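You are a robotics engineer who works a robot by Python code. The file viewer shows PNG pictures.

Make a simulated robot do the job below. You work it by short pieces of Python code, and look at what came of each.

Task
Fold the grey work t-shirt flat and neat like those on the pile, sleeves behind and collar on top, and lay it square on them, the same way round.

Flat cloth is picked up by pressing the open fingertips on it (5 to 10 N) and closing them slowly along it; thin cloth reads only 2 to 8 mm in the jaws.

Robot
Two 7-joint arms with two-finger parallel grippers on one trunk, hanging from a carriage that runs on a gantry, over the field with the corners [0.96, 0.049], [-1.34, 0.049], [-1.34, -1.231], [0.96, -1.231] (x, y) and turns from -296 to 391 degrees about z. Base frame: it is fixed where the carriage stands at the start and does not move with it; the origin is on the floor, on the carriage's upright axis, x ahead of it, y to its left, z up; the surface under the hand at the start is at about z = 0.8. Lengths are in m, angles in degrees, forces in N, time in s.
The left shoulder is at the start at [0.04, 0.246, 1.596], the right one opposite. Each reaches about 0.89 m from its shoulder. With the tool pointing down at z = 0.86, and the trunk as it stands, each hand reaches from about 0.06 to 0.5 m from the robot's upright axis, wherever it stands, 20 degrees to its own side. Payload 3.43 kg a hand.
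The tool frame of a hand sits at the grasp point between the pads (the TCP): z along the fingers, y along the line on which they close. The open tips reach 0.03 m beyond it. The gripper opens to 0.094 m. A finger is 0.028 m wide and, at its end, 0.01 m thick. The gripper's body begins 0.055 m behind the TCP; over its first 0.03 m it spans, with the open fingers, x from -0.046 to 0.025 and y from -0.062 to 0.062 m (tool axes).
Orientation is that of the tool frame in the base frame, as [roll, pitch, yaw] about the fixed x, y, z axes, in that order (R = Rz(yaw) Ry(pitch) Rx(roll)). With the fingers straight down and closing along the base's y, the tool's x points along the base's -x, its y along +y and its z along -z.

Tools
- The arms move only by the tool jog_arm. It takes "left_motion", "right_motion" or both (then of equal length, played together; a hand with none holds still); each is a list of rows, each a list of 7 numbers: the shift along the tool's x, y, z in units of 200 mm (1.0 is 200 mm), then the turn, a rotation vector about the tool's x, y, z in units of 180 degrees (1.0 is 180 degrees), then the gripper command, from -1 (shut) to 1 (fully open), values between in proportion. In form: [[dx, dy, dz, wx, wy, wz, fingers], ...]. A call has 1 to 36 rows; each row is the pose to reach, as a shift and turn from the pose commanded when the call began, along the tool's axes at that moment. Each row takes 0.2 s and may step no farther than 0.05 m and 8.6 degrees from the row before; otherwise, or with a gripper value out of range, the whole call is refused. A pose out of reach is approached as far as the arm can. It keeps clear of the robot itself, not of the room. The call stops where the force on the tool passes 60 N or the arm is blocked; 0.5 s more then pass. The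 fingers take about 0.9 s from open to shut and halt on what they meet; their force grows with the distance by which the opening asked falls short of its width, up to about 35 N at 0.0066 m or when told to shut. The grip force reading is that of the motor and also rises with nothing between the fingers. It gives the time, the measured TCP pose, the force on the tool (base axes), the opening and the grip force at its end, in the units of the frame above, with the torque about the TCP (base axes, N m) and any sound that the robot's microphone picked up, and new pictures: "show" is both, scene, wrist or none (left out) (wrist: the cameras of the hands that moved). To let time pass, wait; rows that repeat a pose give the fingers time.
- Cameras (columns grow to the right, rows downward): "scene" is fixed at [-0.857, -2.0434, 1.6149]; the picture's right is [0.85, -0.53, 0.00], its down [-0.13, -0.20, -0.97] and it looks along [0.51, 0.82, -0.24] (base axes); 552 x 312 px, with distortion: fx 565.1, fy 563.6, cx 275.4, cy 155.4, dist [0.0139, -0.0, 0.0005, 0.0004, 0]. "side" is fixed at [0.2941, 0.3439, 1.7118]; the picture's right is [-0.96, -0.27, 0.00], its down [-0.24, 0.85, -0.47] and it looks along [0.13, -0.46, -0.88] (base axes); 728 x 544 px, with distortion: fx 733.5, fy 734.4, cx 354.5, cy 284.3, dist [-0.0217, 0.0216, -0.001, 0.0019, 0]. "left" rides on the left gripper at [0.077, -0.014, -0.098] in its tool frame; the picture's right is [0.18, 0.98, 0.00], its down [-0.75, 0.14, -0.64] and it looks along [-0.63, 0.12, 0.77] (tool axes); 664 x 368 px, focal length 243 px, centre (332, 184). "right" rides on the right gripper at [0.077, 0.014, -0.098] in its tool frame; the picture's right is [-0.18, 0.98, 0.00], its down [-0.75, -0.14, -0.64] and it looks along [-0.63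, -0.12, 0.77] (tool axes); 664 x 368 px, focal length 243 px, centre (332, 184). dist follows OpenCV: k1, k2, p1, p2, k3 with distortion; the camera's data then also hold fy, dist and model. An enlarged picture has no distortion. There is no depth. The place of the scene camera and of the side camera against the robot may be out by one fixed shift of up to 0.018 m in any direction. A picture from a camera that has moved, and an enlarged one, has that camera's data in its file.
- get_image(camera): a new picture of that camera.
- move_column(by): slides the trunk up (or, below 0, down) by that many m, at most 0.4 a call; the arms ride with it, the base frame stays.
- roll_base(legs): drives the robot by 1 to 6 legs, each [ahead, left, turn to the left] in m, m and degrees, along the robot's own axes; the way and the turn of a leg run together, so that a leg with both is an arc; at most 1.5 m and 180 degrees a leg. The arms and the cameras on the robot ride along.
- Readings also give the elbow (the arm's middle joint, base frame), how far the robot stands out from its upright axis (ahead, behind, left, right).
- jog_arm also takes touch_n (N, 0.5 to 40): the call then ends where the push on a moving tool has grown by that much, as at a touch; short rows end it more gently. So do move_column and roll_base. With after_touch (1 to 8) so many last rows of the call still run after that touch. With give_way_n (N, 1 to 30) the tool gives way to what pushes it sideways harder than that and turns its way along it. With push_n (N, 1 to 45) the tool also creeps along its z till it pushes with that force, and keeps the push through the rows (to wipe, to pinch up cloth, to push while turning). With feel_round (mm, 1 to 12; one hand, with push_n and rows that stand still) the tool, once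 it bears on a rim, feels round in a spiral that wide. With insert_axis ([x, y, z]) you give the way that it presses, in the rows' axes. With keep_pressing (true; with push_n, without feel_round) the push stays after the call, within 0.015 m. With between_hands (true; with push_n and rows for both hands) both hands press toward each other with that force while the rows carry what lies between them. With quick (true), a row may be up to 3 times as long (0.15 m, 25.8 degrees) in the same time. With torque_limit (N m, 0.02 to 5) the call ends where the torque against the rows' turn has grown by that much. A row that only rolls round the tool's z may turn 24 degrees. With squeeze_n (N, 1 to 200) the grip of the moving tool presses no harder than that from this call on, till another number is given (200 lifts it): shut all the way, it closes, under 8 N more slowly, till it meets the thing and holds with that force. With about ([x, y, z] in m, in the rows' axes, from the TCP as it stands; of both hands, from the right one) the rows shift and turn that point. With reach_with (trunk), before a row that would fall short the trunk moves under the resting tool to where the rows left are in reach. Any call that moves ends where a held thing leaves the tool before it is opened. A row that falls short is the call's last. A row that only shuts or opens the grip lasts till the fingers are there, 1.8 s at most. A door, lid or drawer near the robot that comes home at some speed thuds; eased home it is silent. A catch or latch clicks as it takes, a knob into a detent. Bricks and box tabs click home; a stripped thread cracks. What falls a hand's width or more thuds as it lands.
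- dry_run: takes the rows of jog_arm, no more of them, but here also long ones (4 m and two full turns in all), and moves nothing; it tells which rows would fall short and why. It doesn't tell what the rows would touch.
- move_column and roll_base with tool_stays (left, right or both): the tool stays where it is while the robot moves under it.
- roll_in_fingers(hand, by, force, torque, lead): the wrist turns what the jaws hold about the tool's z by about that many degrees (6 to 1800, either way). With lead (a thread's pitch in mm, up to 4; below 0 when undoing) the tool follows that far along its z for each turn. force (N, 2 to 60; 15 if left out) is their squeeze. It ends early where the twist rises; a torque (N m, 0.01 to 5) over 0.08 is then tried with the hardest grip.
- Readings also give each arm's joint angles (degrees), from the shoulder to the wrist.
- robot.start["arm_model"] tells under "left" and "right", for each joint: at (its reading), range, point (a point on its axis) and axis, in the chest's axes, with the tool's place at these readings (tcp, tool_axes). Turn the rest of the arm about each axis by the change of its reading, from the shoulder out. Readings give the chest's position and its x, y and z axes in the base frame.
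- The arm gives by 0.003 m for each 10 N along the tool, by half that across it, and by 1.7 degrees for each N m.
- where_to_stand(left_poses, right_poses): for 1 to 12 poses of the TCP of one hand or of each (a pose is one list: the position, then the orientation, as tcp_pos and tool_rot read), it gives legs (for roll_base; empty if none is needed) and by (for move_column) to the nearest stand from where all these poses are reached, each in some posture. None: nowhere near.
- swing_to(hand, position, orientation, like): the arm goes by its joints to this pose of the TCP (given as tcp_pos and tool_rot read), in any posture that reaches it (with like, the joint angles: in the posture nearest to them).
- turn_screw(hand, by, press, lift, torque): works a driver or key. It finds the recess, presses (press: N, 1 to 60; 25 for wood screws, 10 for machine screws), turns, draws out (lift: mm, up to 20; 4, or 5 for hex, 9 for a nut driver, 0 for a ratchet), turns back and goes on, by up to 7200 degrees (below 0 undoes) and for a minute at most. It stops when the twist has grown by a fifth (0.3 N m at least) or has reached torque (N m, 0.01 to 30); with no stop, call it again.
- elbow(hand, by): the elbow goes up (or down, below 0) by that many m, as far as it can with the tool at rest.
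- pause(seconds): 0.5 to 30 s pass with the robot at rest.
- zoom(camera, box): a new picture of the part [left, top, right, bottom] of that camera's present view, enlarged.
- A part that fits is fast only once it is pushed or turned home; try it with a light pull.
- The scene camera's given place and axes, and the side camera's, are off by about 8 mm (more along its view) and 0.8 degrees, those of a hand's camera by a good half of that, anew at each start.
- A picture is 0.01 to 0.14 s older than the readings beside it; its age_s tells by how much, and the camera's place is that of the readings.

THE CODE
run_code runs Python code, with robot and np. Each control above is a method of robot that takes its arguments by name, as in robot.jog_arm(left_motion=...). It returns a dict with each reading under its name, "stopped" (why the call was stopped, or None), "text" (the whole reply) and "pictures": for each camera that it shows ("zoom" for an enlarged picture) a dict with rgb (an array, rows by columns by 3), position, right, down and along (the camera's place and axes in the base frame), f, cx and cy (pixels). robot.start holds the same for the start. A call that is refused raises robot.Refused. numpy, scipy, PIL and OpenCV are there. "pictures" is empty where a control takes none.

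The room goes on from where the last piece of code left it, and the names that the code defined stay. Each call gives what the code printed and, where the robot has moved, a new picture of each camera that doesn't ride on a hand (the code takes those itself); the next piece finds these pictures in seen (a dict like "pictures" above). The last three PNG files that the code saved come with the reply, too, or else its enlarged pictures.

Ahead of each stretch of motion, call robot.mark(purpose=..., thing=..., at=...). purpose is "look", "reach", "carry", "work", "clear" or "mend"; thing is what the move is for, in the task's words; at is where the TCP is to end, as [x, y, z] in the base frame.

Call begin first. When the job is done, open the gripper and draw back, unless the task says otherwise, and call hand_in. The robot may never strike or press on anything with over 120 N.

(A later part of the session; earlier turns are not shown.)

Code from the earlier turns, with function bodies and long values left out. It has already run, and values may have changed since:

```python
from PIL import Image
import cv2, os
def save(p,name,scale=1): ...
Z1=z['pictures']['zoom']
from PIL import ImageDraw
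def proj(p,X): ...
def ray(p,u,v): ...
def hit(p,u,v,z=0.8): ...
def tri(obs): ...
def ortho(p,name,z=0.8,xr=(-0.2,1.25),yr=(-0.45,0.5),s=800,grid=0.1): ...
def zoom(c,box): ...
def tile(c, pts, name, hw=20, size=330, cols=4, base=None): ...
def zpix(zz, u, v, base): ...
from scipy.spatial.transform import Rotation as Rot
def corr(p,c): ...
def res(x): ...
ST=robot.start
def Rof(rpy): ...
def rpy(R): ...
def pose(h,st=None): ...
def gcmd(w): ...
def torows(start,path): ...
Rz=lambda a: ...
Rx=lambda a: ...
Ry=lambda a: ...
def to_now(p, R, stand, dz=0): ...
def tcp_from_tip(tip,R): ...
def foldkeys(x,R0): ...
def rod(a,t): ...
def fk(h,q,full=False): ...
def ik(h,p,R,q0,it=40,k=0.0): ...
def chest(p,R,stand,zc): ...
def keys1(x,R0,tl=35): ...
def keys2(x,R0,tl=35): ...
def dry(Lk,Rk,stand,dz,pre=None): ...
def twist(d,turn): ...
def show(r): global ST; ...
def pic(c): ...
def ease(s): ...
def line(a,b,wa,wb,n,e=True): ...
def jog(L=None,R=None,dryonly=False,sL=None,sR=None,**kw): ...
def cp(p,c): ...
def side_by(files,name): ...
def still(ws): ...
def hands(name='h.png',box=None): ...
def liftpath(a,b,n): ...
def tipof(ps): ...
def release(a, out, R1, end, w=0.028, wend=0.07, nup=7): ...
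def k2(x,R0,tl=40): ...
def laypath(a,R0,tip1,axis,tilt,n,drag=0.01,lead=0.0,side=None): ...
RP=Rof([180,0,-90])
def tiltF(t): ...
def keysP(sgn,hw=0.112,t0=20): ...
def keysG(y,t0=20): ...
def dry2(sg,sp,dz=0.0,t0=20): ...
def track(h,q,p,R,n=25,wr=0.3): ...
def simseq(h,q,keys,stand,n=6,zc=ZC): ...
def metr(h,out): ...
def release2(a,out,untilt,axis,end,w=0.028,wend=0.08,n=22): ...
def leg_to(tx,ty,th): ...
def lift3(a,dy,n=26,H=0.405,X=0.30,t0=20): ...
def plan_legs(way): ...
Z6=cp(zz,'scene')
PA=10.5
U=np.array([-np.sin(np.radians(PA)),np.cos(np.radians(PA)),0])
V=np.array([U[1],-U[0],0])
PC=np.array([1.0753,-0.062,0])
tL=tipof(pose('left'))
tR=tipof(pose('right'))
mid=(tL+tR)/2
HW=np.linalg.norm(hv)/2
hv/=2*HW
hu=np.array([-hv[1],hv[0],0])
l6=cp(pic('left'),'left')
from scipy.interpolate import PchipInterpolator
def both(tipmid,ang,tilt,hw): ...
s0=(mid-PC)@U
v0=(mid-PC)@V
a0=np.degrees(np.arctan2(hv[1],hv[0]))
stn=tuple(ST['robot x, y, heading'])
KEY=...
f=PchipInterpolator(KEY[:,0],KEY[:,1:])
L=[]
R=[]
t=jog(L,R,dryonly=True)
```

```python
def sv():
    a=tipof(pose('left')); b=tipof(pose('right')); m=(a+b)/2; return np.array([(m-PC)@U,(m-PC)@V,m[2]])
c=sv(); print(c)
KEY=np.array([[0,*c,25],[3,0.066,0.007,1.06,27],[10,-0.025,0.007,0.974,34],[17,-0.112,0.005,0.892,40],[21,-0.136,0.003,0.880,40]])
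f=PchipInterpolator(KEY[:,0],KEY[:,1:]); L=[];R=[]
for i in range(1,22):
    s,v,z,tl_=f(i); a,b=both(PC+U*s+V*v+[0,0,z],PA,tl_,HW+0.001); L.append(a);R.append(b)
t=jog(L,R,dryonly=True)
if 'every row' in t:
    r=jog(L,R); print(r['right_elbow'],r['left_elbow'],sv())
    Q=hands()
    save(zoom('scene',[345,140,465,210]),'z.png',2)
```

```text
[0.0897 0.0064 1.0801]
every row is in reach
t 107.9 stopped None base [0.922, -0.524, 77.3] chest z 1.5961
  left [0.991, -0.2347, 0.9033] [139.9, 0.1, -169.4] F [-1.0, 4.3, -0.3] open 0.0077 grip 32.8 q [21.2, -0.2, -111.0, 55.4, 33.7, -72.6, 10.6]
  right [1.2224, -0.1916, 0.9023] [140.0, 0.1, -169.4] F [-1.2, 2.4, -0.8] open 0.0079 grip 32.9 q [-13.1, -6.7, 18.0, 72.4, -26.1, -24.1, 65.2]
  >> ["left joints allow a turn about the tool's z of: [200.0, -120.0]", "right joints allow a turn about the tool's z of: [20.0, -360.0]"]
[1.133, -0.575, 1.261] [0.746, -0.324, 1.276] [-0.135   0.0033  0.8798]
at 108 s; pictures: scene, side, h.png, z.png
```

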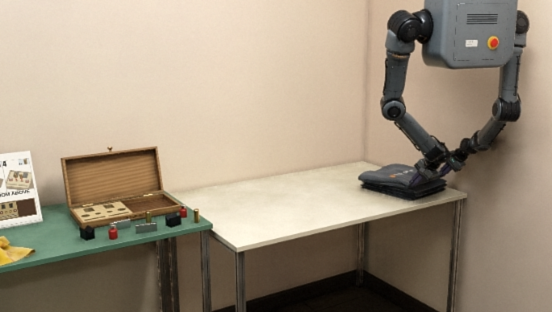

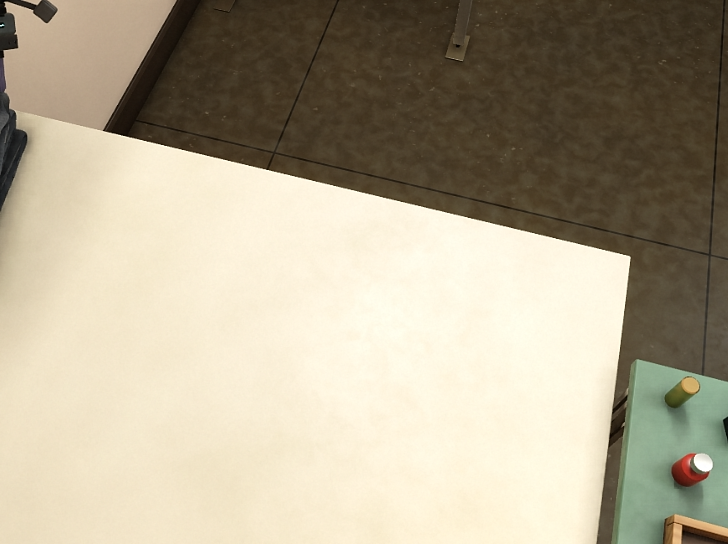

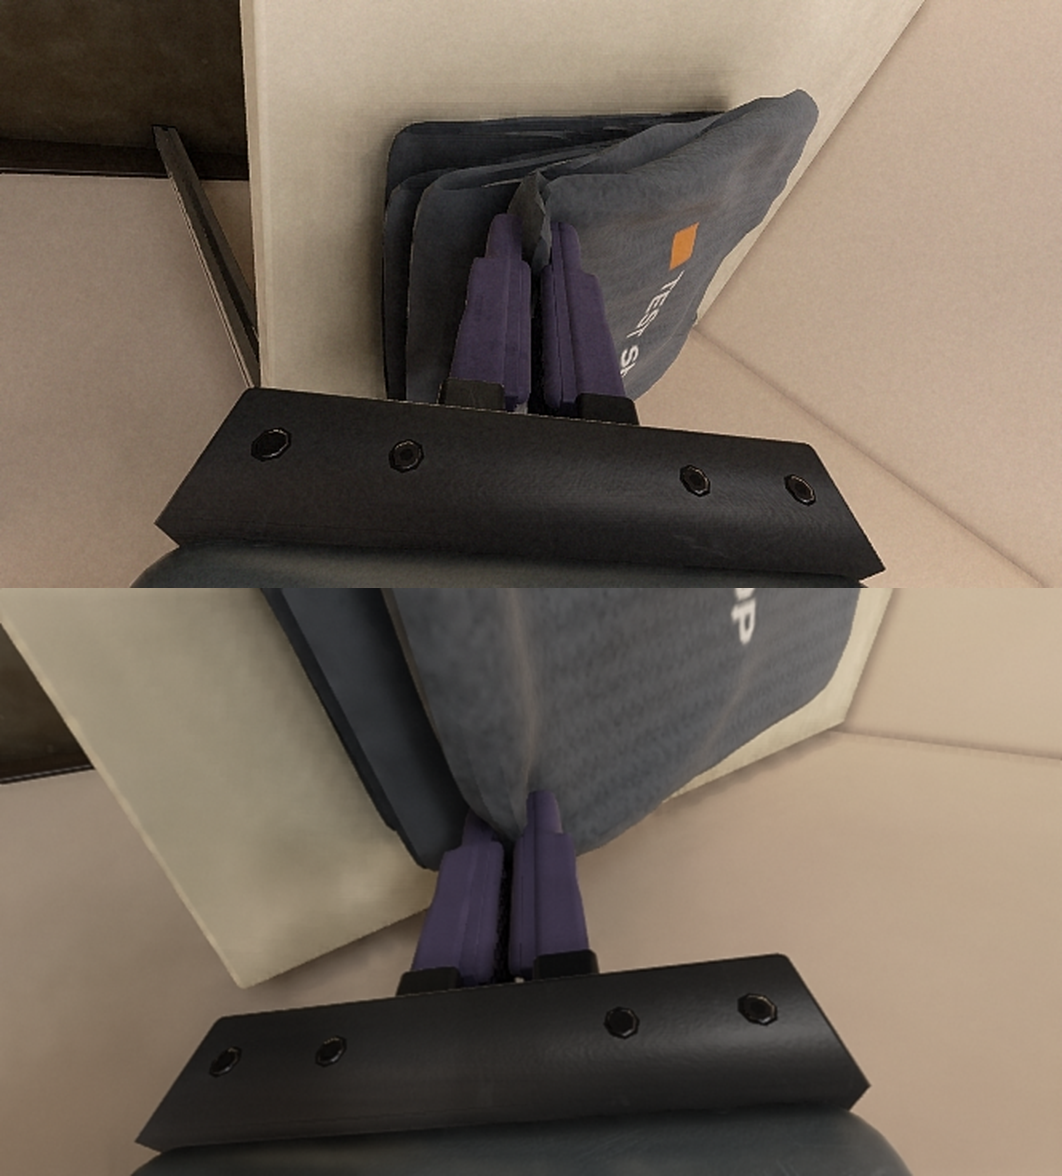

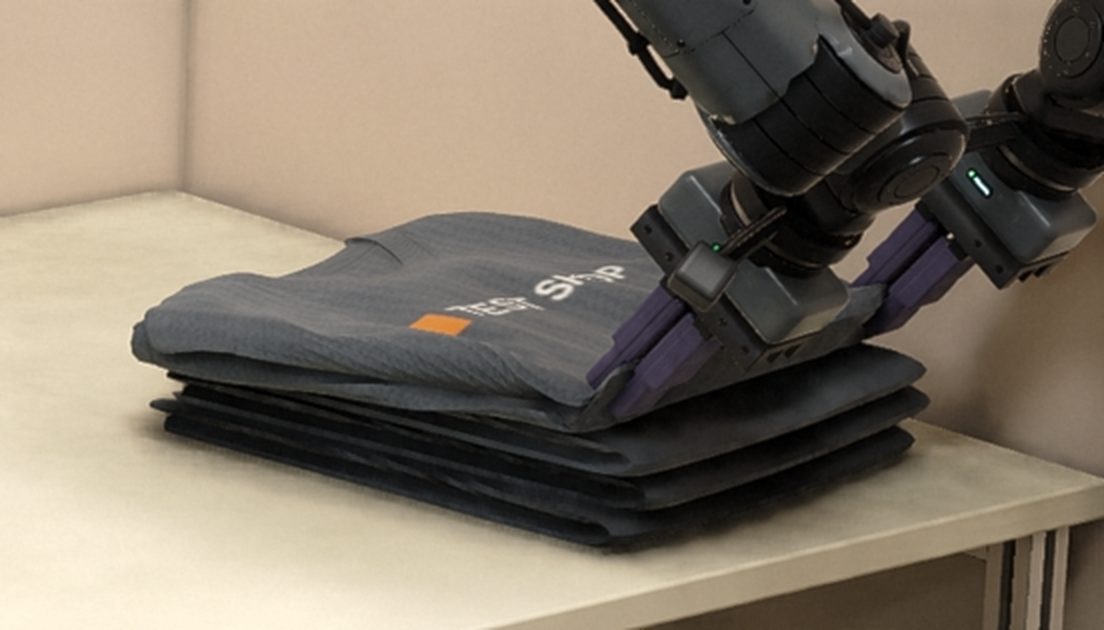

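```python
zz=cp(zoom('scene',[345,140,465,210]),'scene'); l7=cp(Q['left'],'left'); r7=cp(Q['right'],'right')
def psv(X): return np.array([(X-PC)@U,(X-PC)@V,X[2]]).round(3)
print('pile square',psv(np.array([0.9961,-0.0695,0.8573])))
X,e=tri([(zz,440/2,325/2),(l7,685/1.6,245/1.6)]); print('square',psv(X),e)
X,e=tri([(zz,610/2,273/2),(r7,744/1.6,(633-588)/1.6)]); print('P',psv(X),e)
X,e=tri([(zz,135/2,335/2),(l7,803/1.6,91/1.6)]); print('far left corner',psv(X),e)
def orthoP(p,name,z,s=1600,ext=0.22):
    g=np.arange(-ext,ext,1/s); Vv,Ss=np.meshgrid(g,-g); X=PC+Vv[...,None]*V+Ss[...,None]*U+np.array([0,0,z])
    uv=np.nan_to_num(proj(p,X),nan=-10).astype(np.float32)
    I=Image.fromarray(cv2.remap(np.asarray(p['rgb']).astype(np.uint8),uv[...,0],uv[...,1],cv2.INTER_CUBIC)); D=ImageDraw.Draw(I,'RGBA')
    for a in np.arange(-0.2,0.201,0.05):
        u=(a+ext)*s; D.line([(u,0),(u,I.height)],fill=(0,255,255,50)); D.line([(0,u),(I.width,u)],fill=(0,255,255,50)); D.text((u+2,2),f'{a:.2f}',fill='red'); D.text((2,u+2),f'{-a:.2f}',fill='red')
    D.rectangle([(ext-0.1375)*s,(ext-0.163)*s,(ext+0.1375)*s,(ext+0.163)*s],outline=(255,255,0,255))
    if name: I.save(name)
    return I
def row(ims,name):
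    T=Image.new('RGB',(sum(i.width for i in ims),ims[0].height)); x=0
    for i in ims: T.paste(i,(x,0)); x+=i.width
    T.save(name)
row([orthoP(zz,None,0.885),orthoP(l7,None,0.885)],'o1.png')
save(zoom('scene',[350,155,420,195]),'z.png',2)
save(zoom('left',[300,30,540,200]),'z2.png',1.6)
```

```text
pile square [ 0.007 -0.079  0.857]
square [ 0.002 -0.079  0.884] [array([-0. , -0.6]), array([-0.4, -0.3])]
P [0.012 0.092 0.879] [array([0.1, 0.2]), array([ 0.5, -0. ])]
far left corner [ 0.144 -0.163  0.863] [array([0.2, 2. ]), array([1.9, 0.8])]
at 108 s; pictures: o1.png, z.png, z2.png
```

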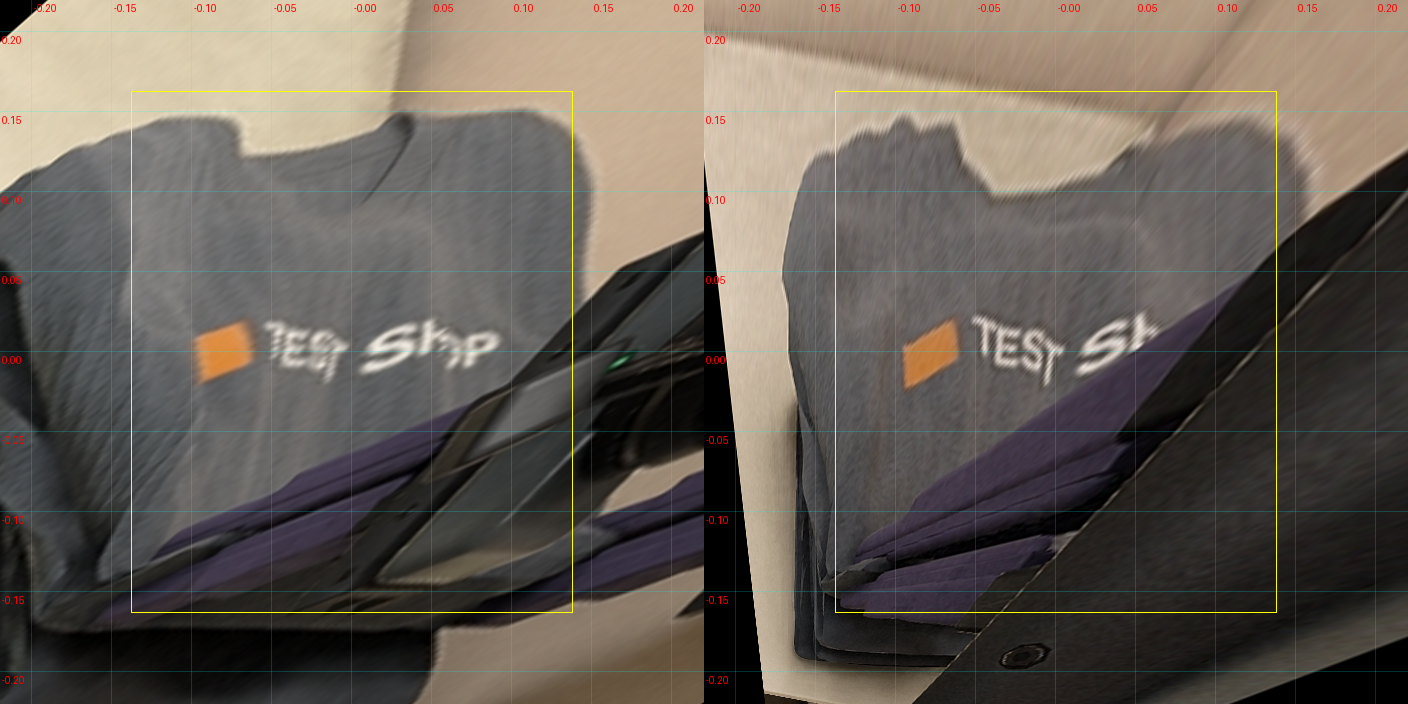

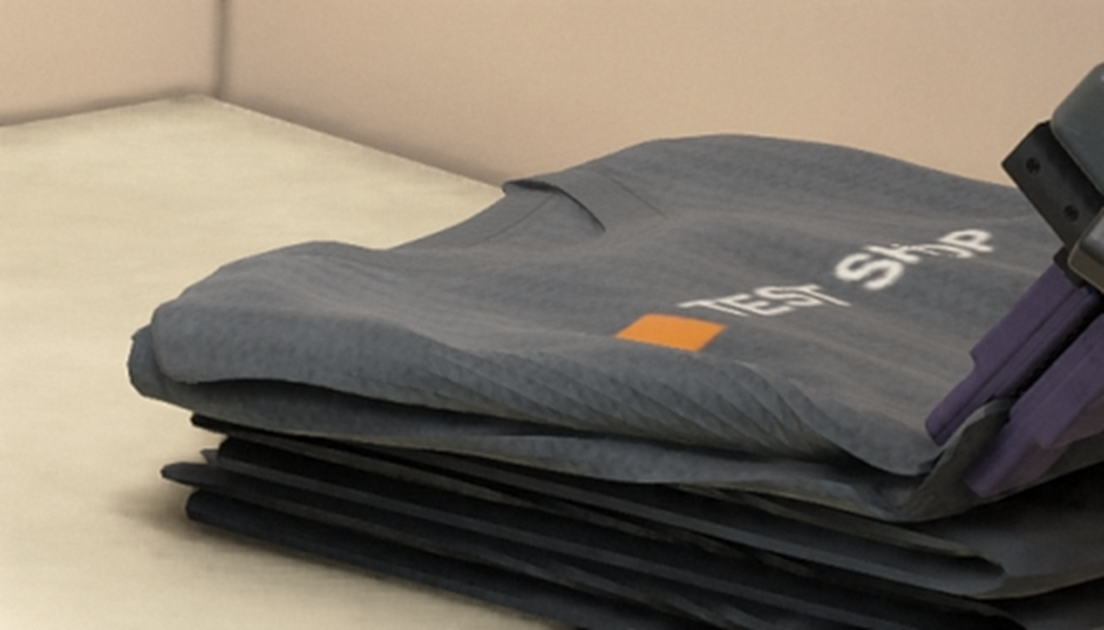

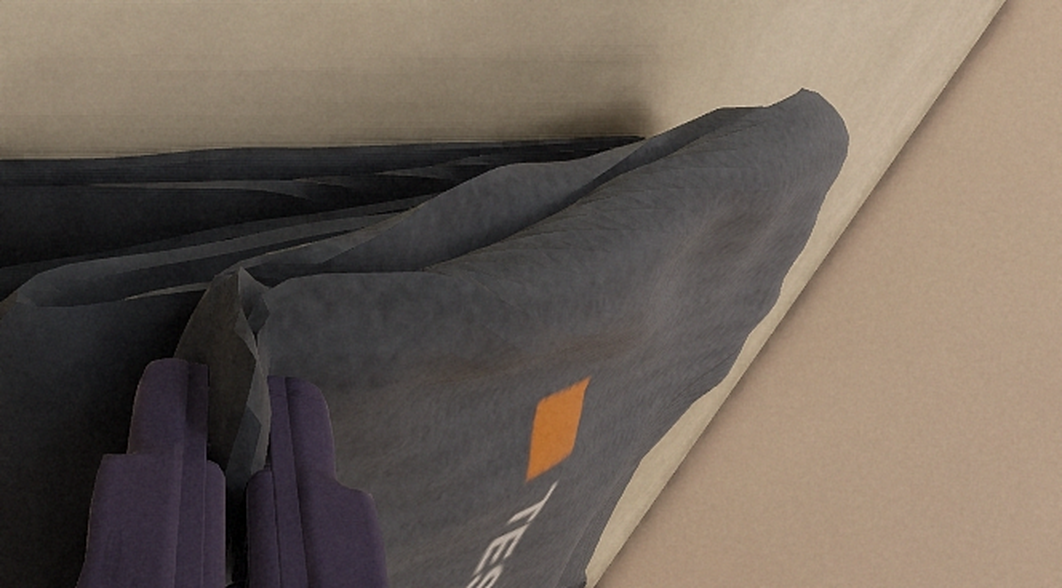

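```python
def release3(a,out,end,w=0.032,wend=0.094,nup=10):
    p,R=a; out=np.array(out,float); out/=np.linalg.norm(out); y=R.apply([0,1,0]); y=y if y[2]>0 else -y
    p1=p+y*(w-0.008)/2-np.array([0,0,0.003])
    P=[(p+y*0.004-np.array([0,0,0.002]),R,0.02),(p1,R,w),(p1,R,w)]
    for d,h in [(0.007,0.001),(0.018,0.003),(0.032,0.007),(0.046,0.014),(0.058,0.028)]:
        P.append((p1+out*d+[0,0,h],R,w))
    return P+line((P[-1][0],R),end,w,wend,nup)
eL=(PC+U*-0.2+V*-0.17+[0,0,1.08],tiltF(15)); eR=(PC+U*-0.2+V*0.07+[0,0,1.08],tiltF(15))
L=release3(pose('left'),[0,-1,0],eL); R=release3(pose('right'),[-0.03,-1,0],eR)
t=jog(L,R,dryonly=True)
stn=tuple(ST['robot x, y, heading'])
for h,Pth in(('left',L),('right',R)):
    q,o=simseq(h,np.array(ST[h+'_joint angles']),[(a,b) for a,b,c in Pth],stn,n=1); print(q.round(0),metr(h,o),Pth[-1][0])
if 'every row' in t:
    robot.mark(purpose='clear',thing='grey work t-shirt',at=list(map(float,eL[0])))
    jog(L,R)
    Q=hands()
    zz=cp(zoom('scene',[350,150,455,208]),'scene'); save(zz,'z.png',2)
    row([orthoP(cp(Q['left'],'left'),None,0.878),orthoP(cp(Q['right'],'right'),None,0.878)],'o1.png')
```

```text
every row is in reach
[ 18.  24. -91. 113.  38. -96. -15.] {'err': np.float64(0.0), 'marg': 19, 'j': 6, 'elb_lat': np.float64(0.22), 'elb_x': np.float64(0.74)} [ 0.9446 -0.2896  1.08  ]
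[-26.  -4.  -2. 118.  -6. -79.  72.] {'err': np.float64(0.0), 'marg': 11, 'j': 2, 'elb_lat': np.float64(0.18), 'elb_x': np.float64(1.13)} [ 1.1806 -0.2459  1.08  ]
t 112.7 stopped None base [0.922, -0.524, 77.3] chest z 1.5958
  left [0.9449, -0.2906, 1.079] [164.8, -0.2, -169.4] F [-2.8, -0.2, -0.1] open 0.0936 grip 0.1 q [18.7, 23.9, -93.1, 112.7, 38.2, -96.1, -13.1]
  right [1.181, -0.2453, 1.08] [164.7, -0.2, -169.8] F [0.1, 0.0, 0.3] open 0.0941 grip 0.1 q [-26.5, -4.6, -1.2, 118.7, -8.8, -78.2, 74.4]
  >> ["left joints allow a turn about the tool's z of: [230.0, -210.0]", "right joints allow a turn about the tool's z of: [70.0, -360.0]"]
at 113 s; pictures: scene, side, h.png, z.png, o1.png
```

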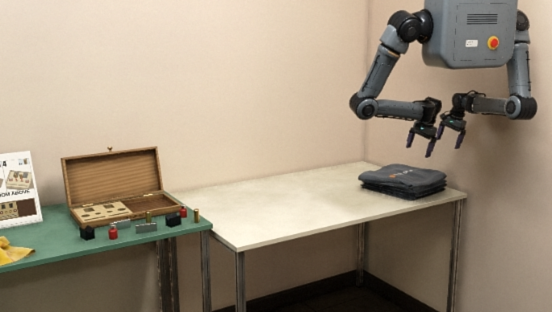

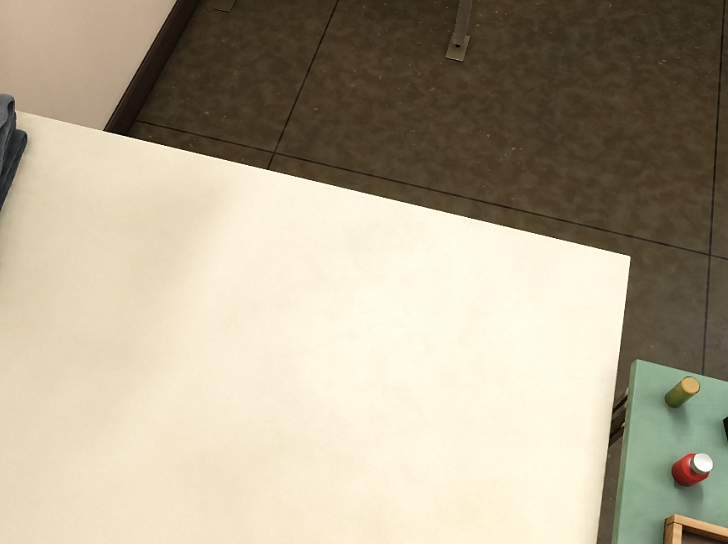

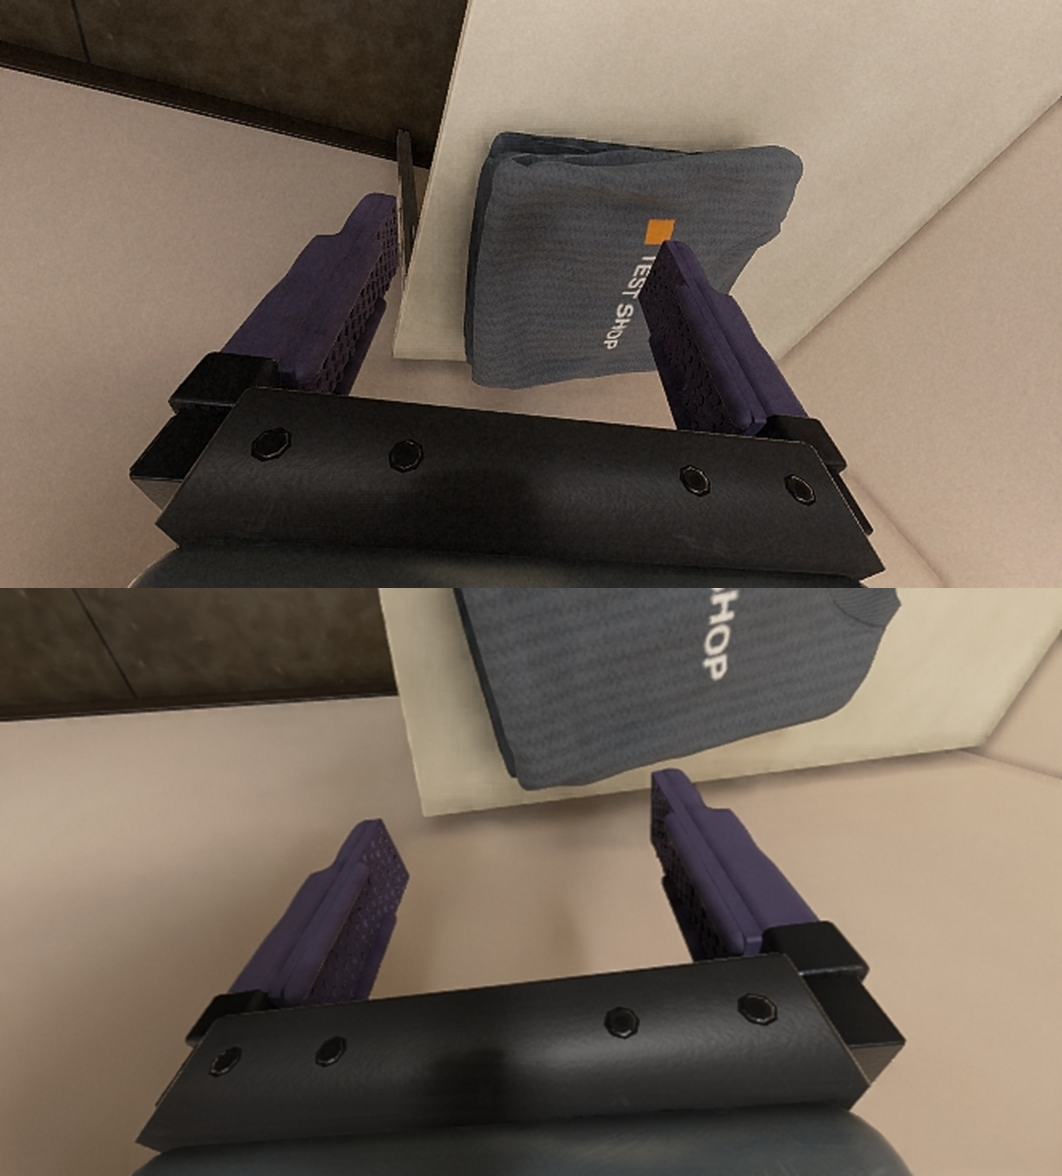

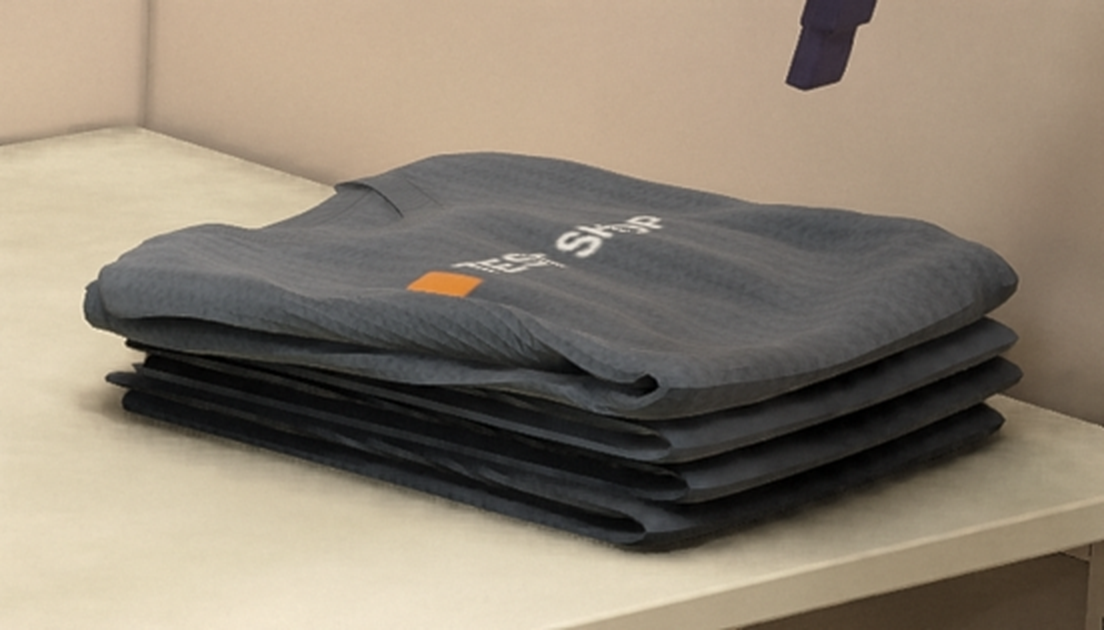

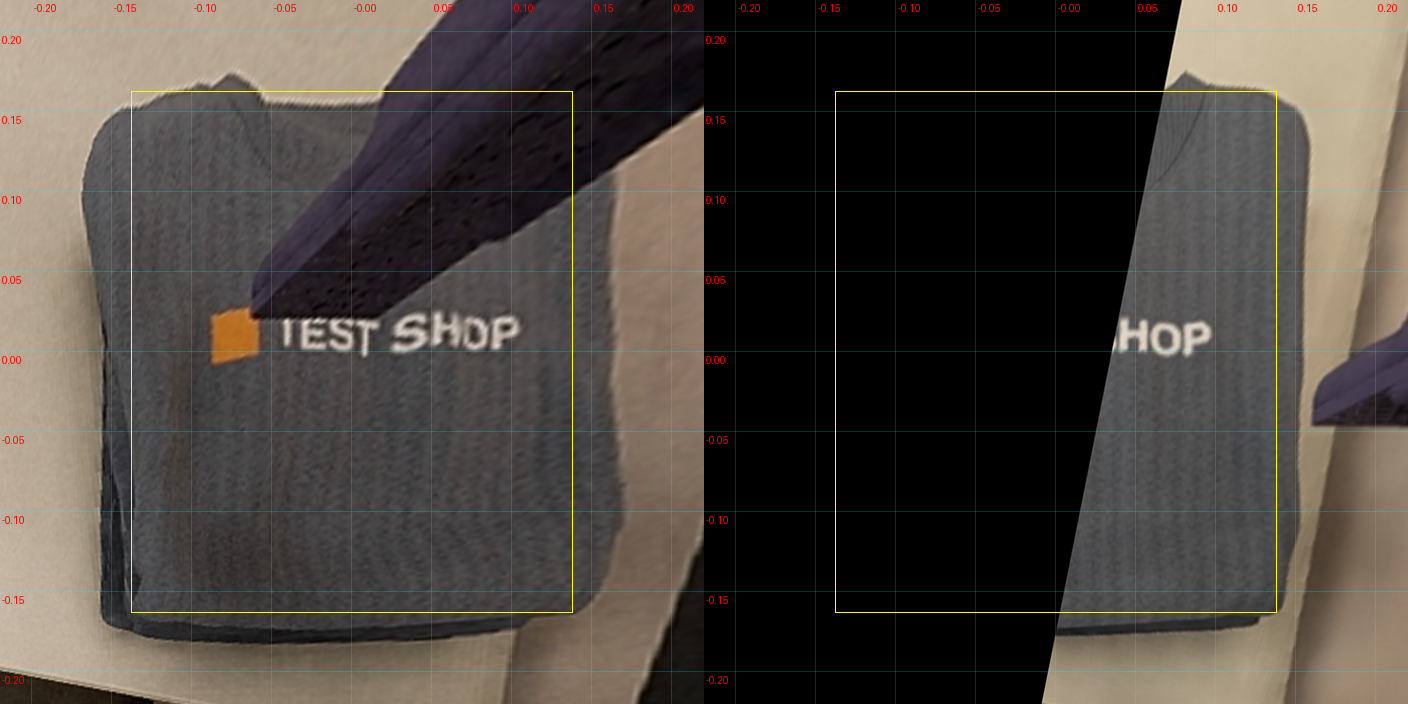

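```python
za=cp(zoom('scene',[355,155,455,211]),'scene')
A=np.asarray(Z1['rgb']).astype(float); B=np.asarray(za['rgb']).astype(float)
Image.fromarray(np.vstack([A,B]).astype(np.uint8)).resize((1104,1260),Image.LANCZOS).save('z.png')
zl=cp(zoom('left',[280,60,520,260]),'left'); save(zl,'z2.png',1.6)
l8=cp(Q['left'],'left'); r8=cp(Q['right'],'right')
X,e=tri([(zz,445/2,284/2),(l8,659/1.6,231/1.6)]); print('square',psv(X),e)
X,e=tri([(zz,645/2,222/2),(r8,715/1.6,(665-588)/1.6),(l8,611/1.6,342/1.6)]); print('P',psv(X),e)
X,e=tri([(zz,335/2,186/2),(r8,901/1.6,(604-588)/1.6)]); print('collar tip right',psv(X),e)
for v in (0.11,0.13):
    o,d=ray(zz,480/2,152/2); k=((PC+V*v-o)@V)/(d@V); print('right shoulder top',psv(o+k*d))
for v in (-0.12,-0.10):
    o,d=ray(zz,210/2,223/2); k=((PC+V*v-o)@V)/(d@V); print('left shoulder top',psv(o+k*d))
save(zoom('scene',[40,140,230,250]),'z3.png',1.5)
```

```text
square [ 0.005 -0.077  0.883] [array([-0.7, -0.5]), array([-0.5,  0.1])]
P [0.007 0.085 0.883] [array([0.9, 0. ]), array([ 1.5, -0.4]), array([-0.4, -0.4])]
collar tip right [0.192 0.084 0.866] [array([0.2, 0.1]), array([ 0.2, -0.1])]
right shoulder top [0.124 0.11  0.892]
right shoulder top [0.139 0.13  0.885]
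left shoulder top [ 0.108 -0.12   0.9  ]
left shoulder top [ 0.124 -0.1    0.893]
at 113 s; pictures: z.png, z2.png, z3.png
```

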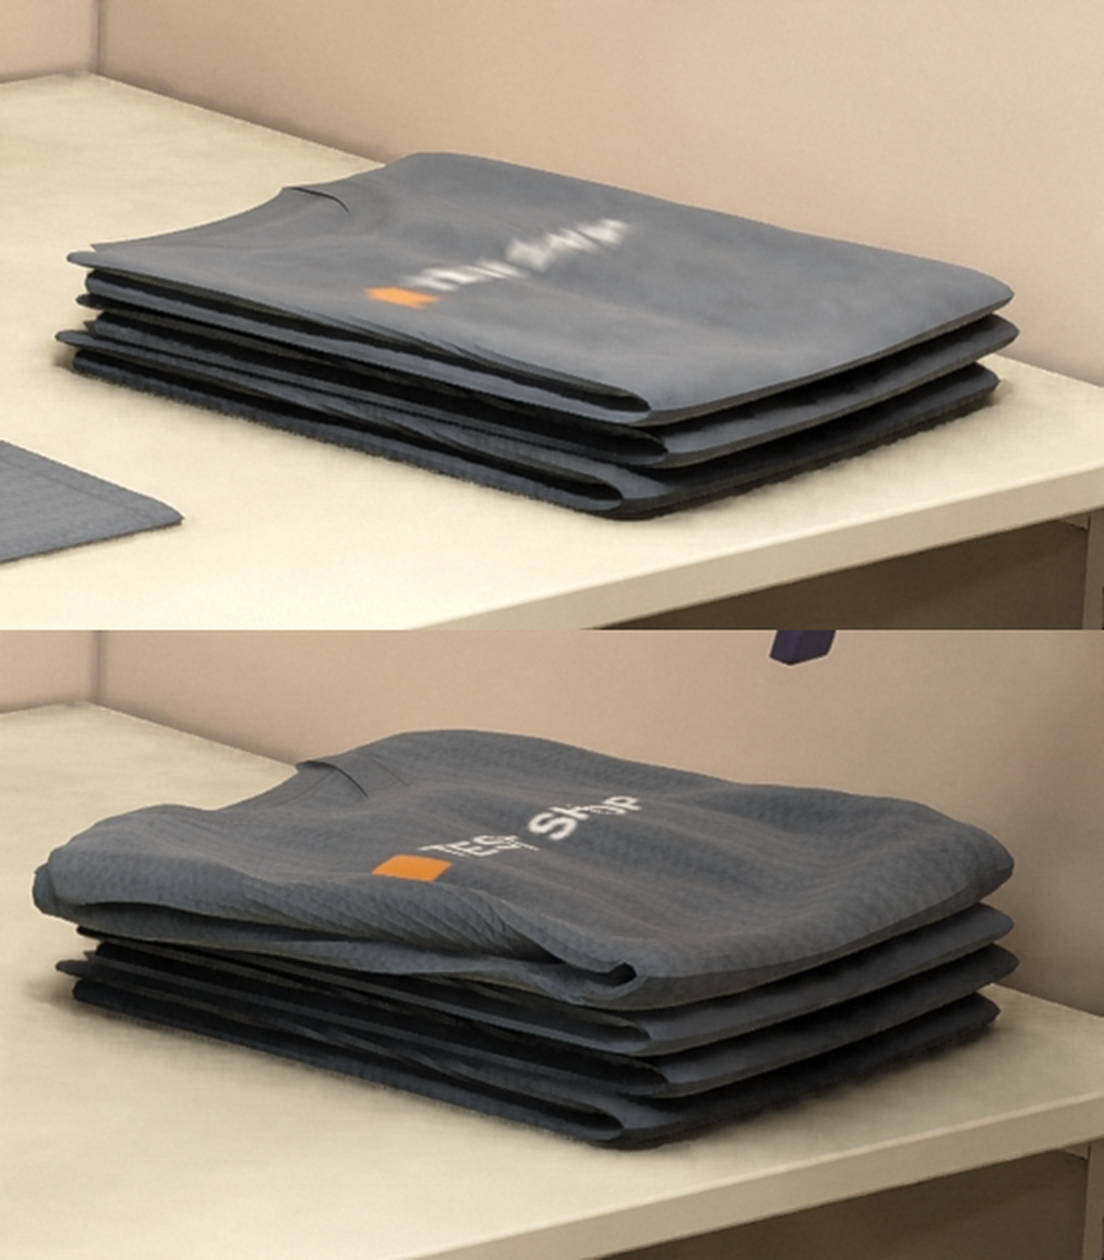

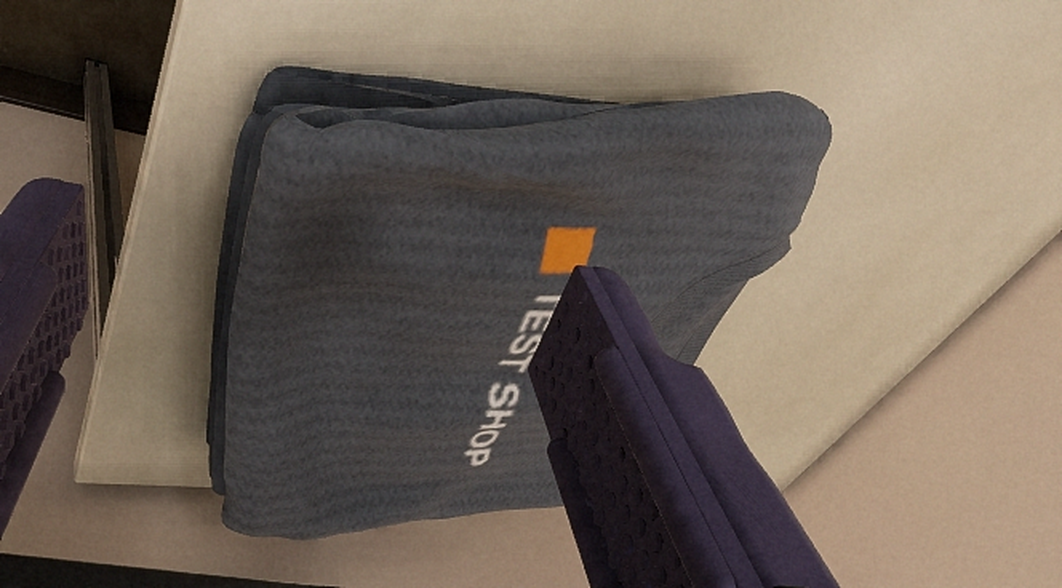

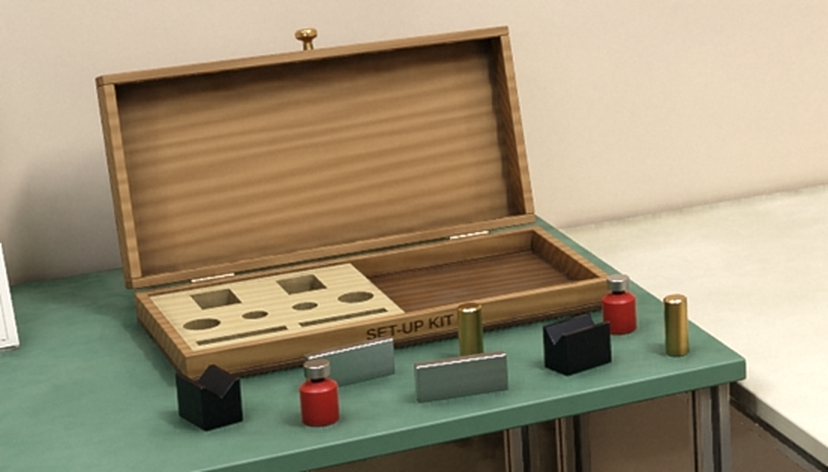

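Request:
hand_in()

```text
Handed in.
```

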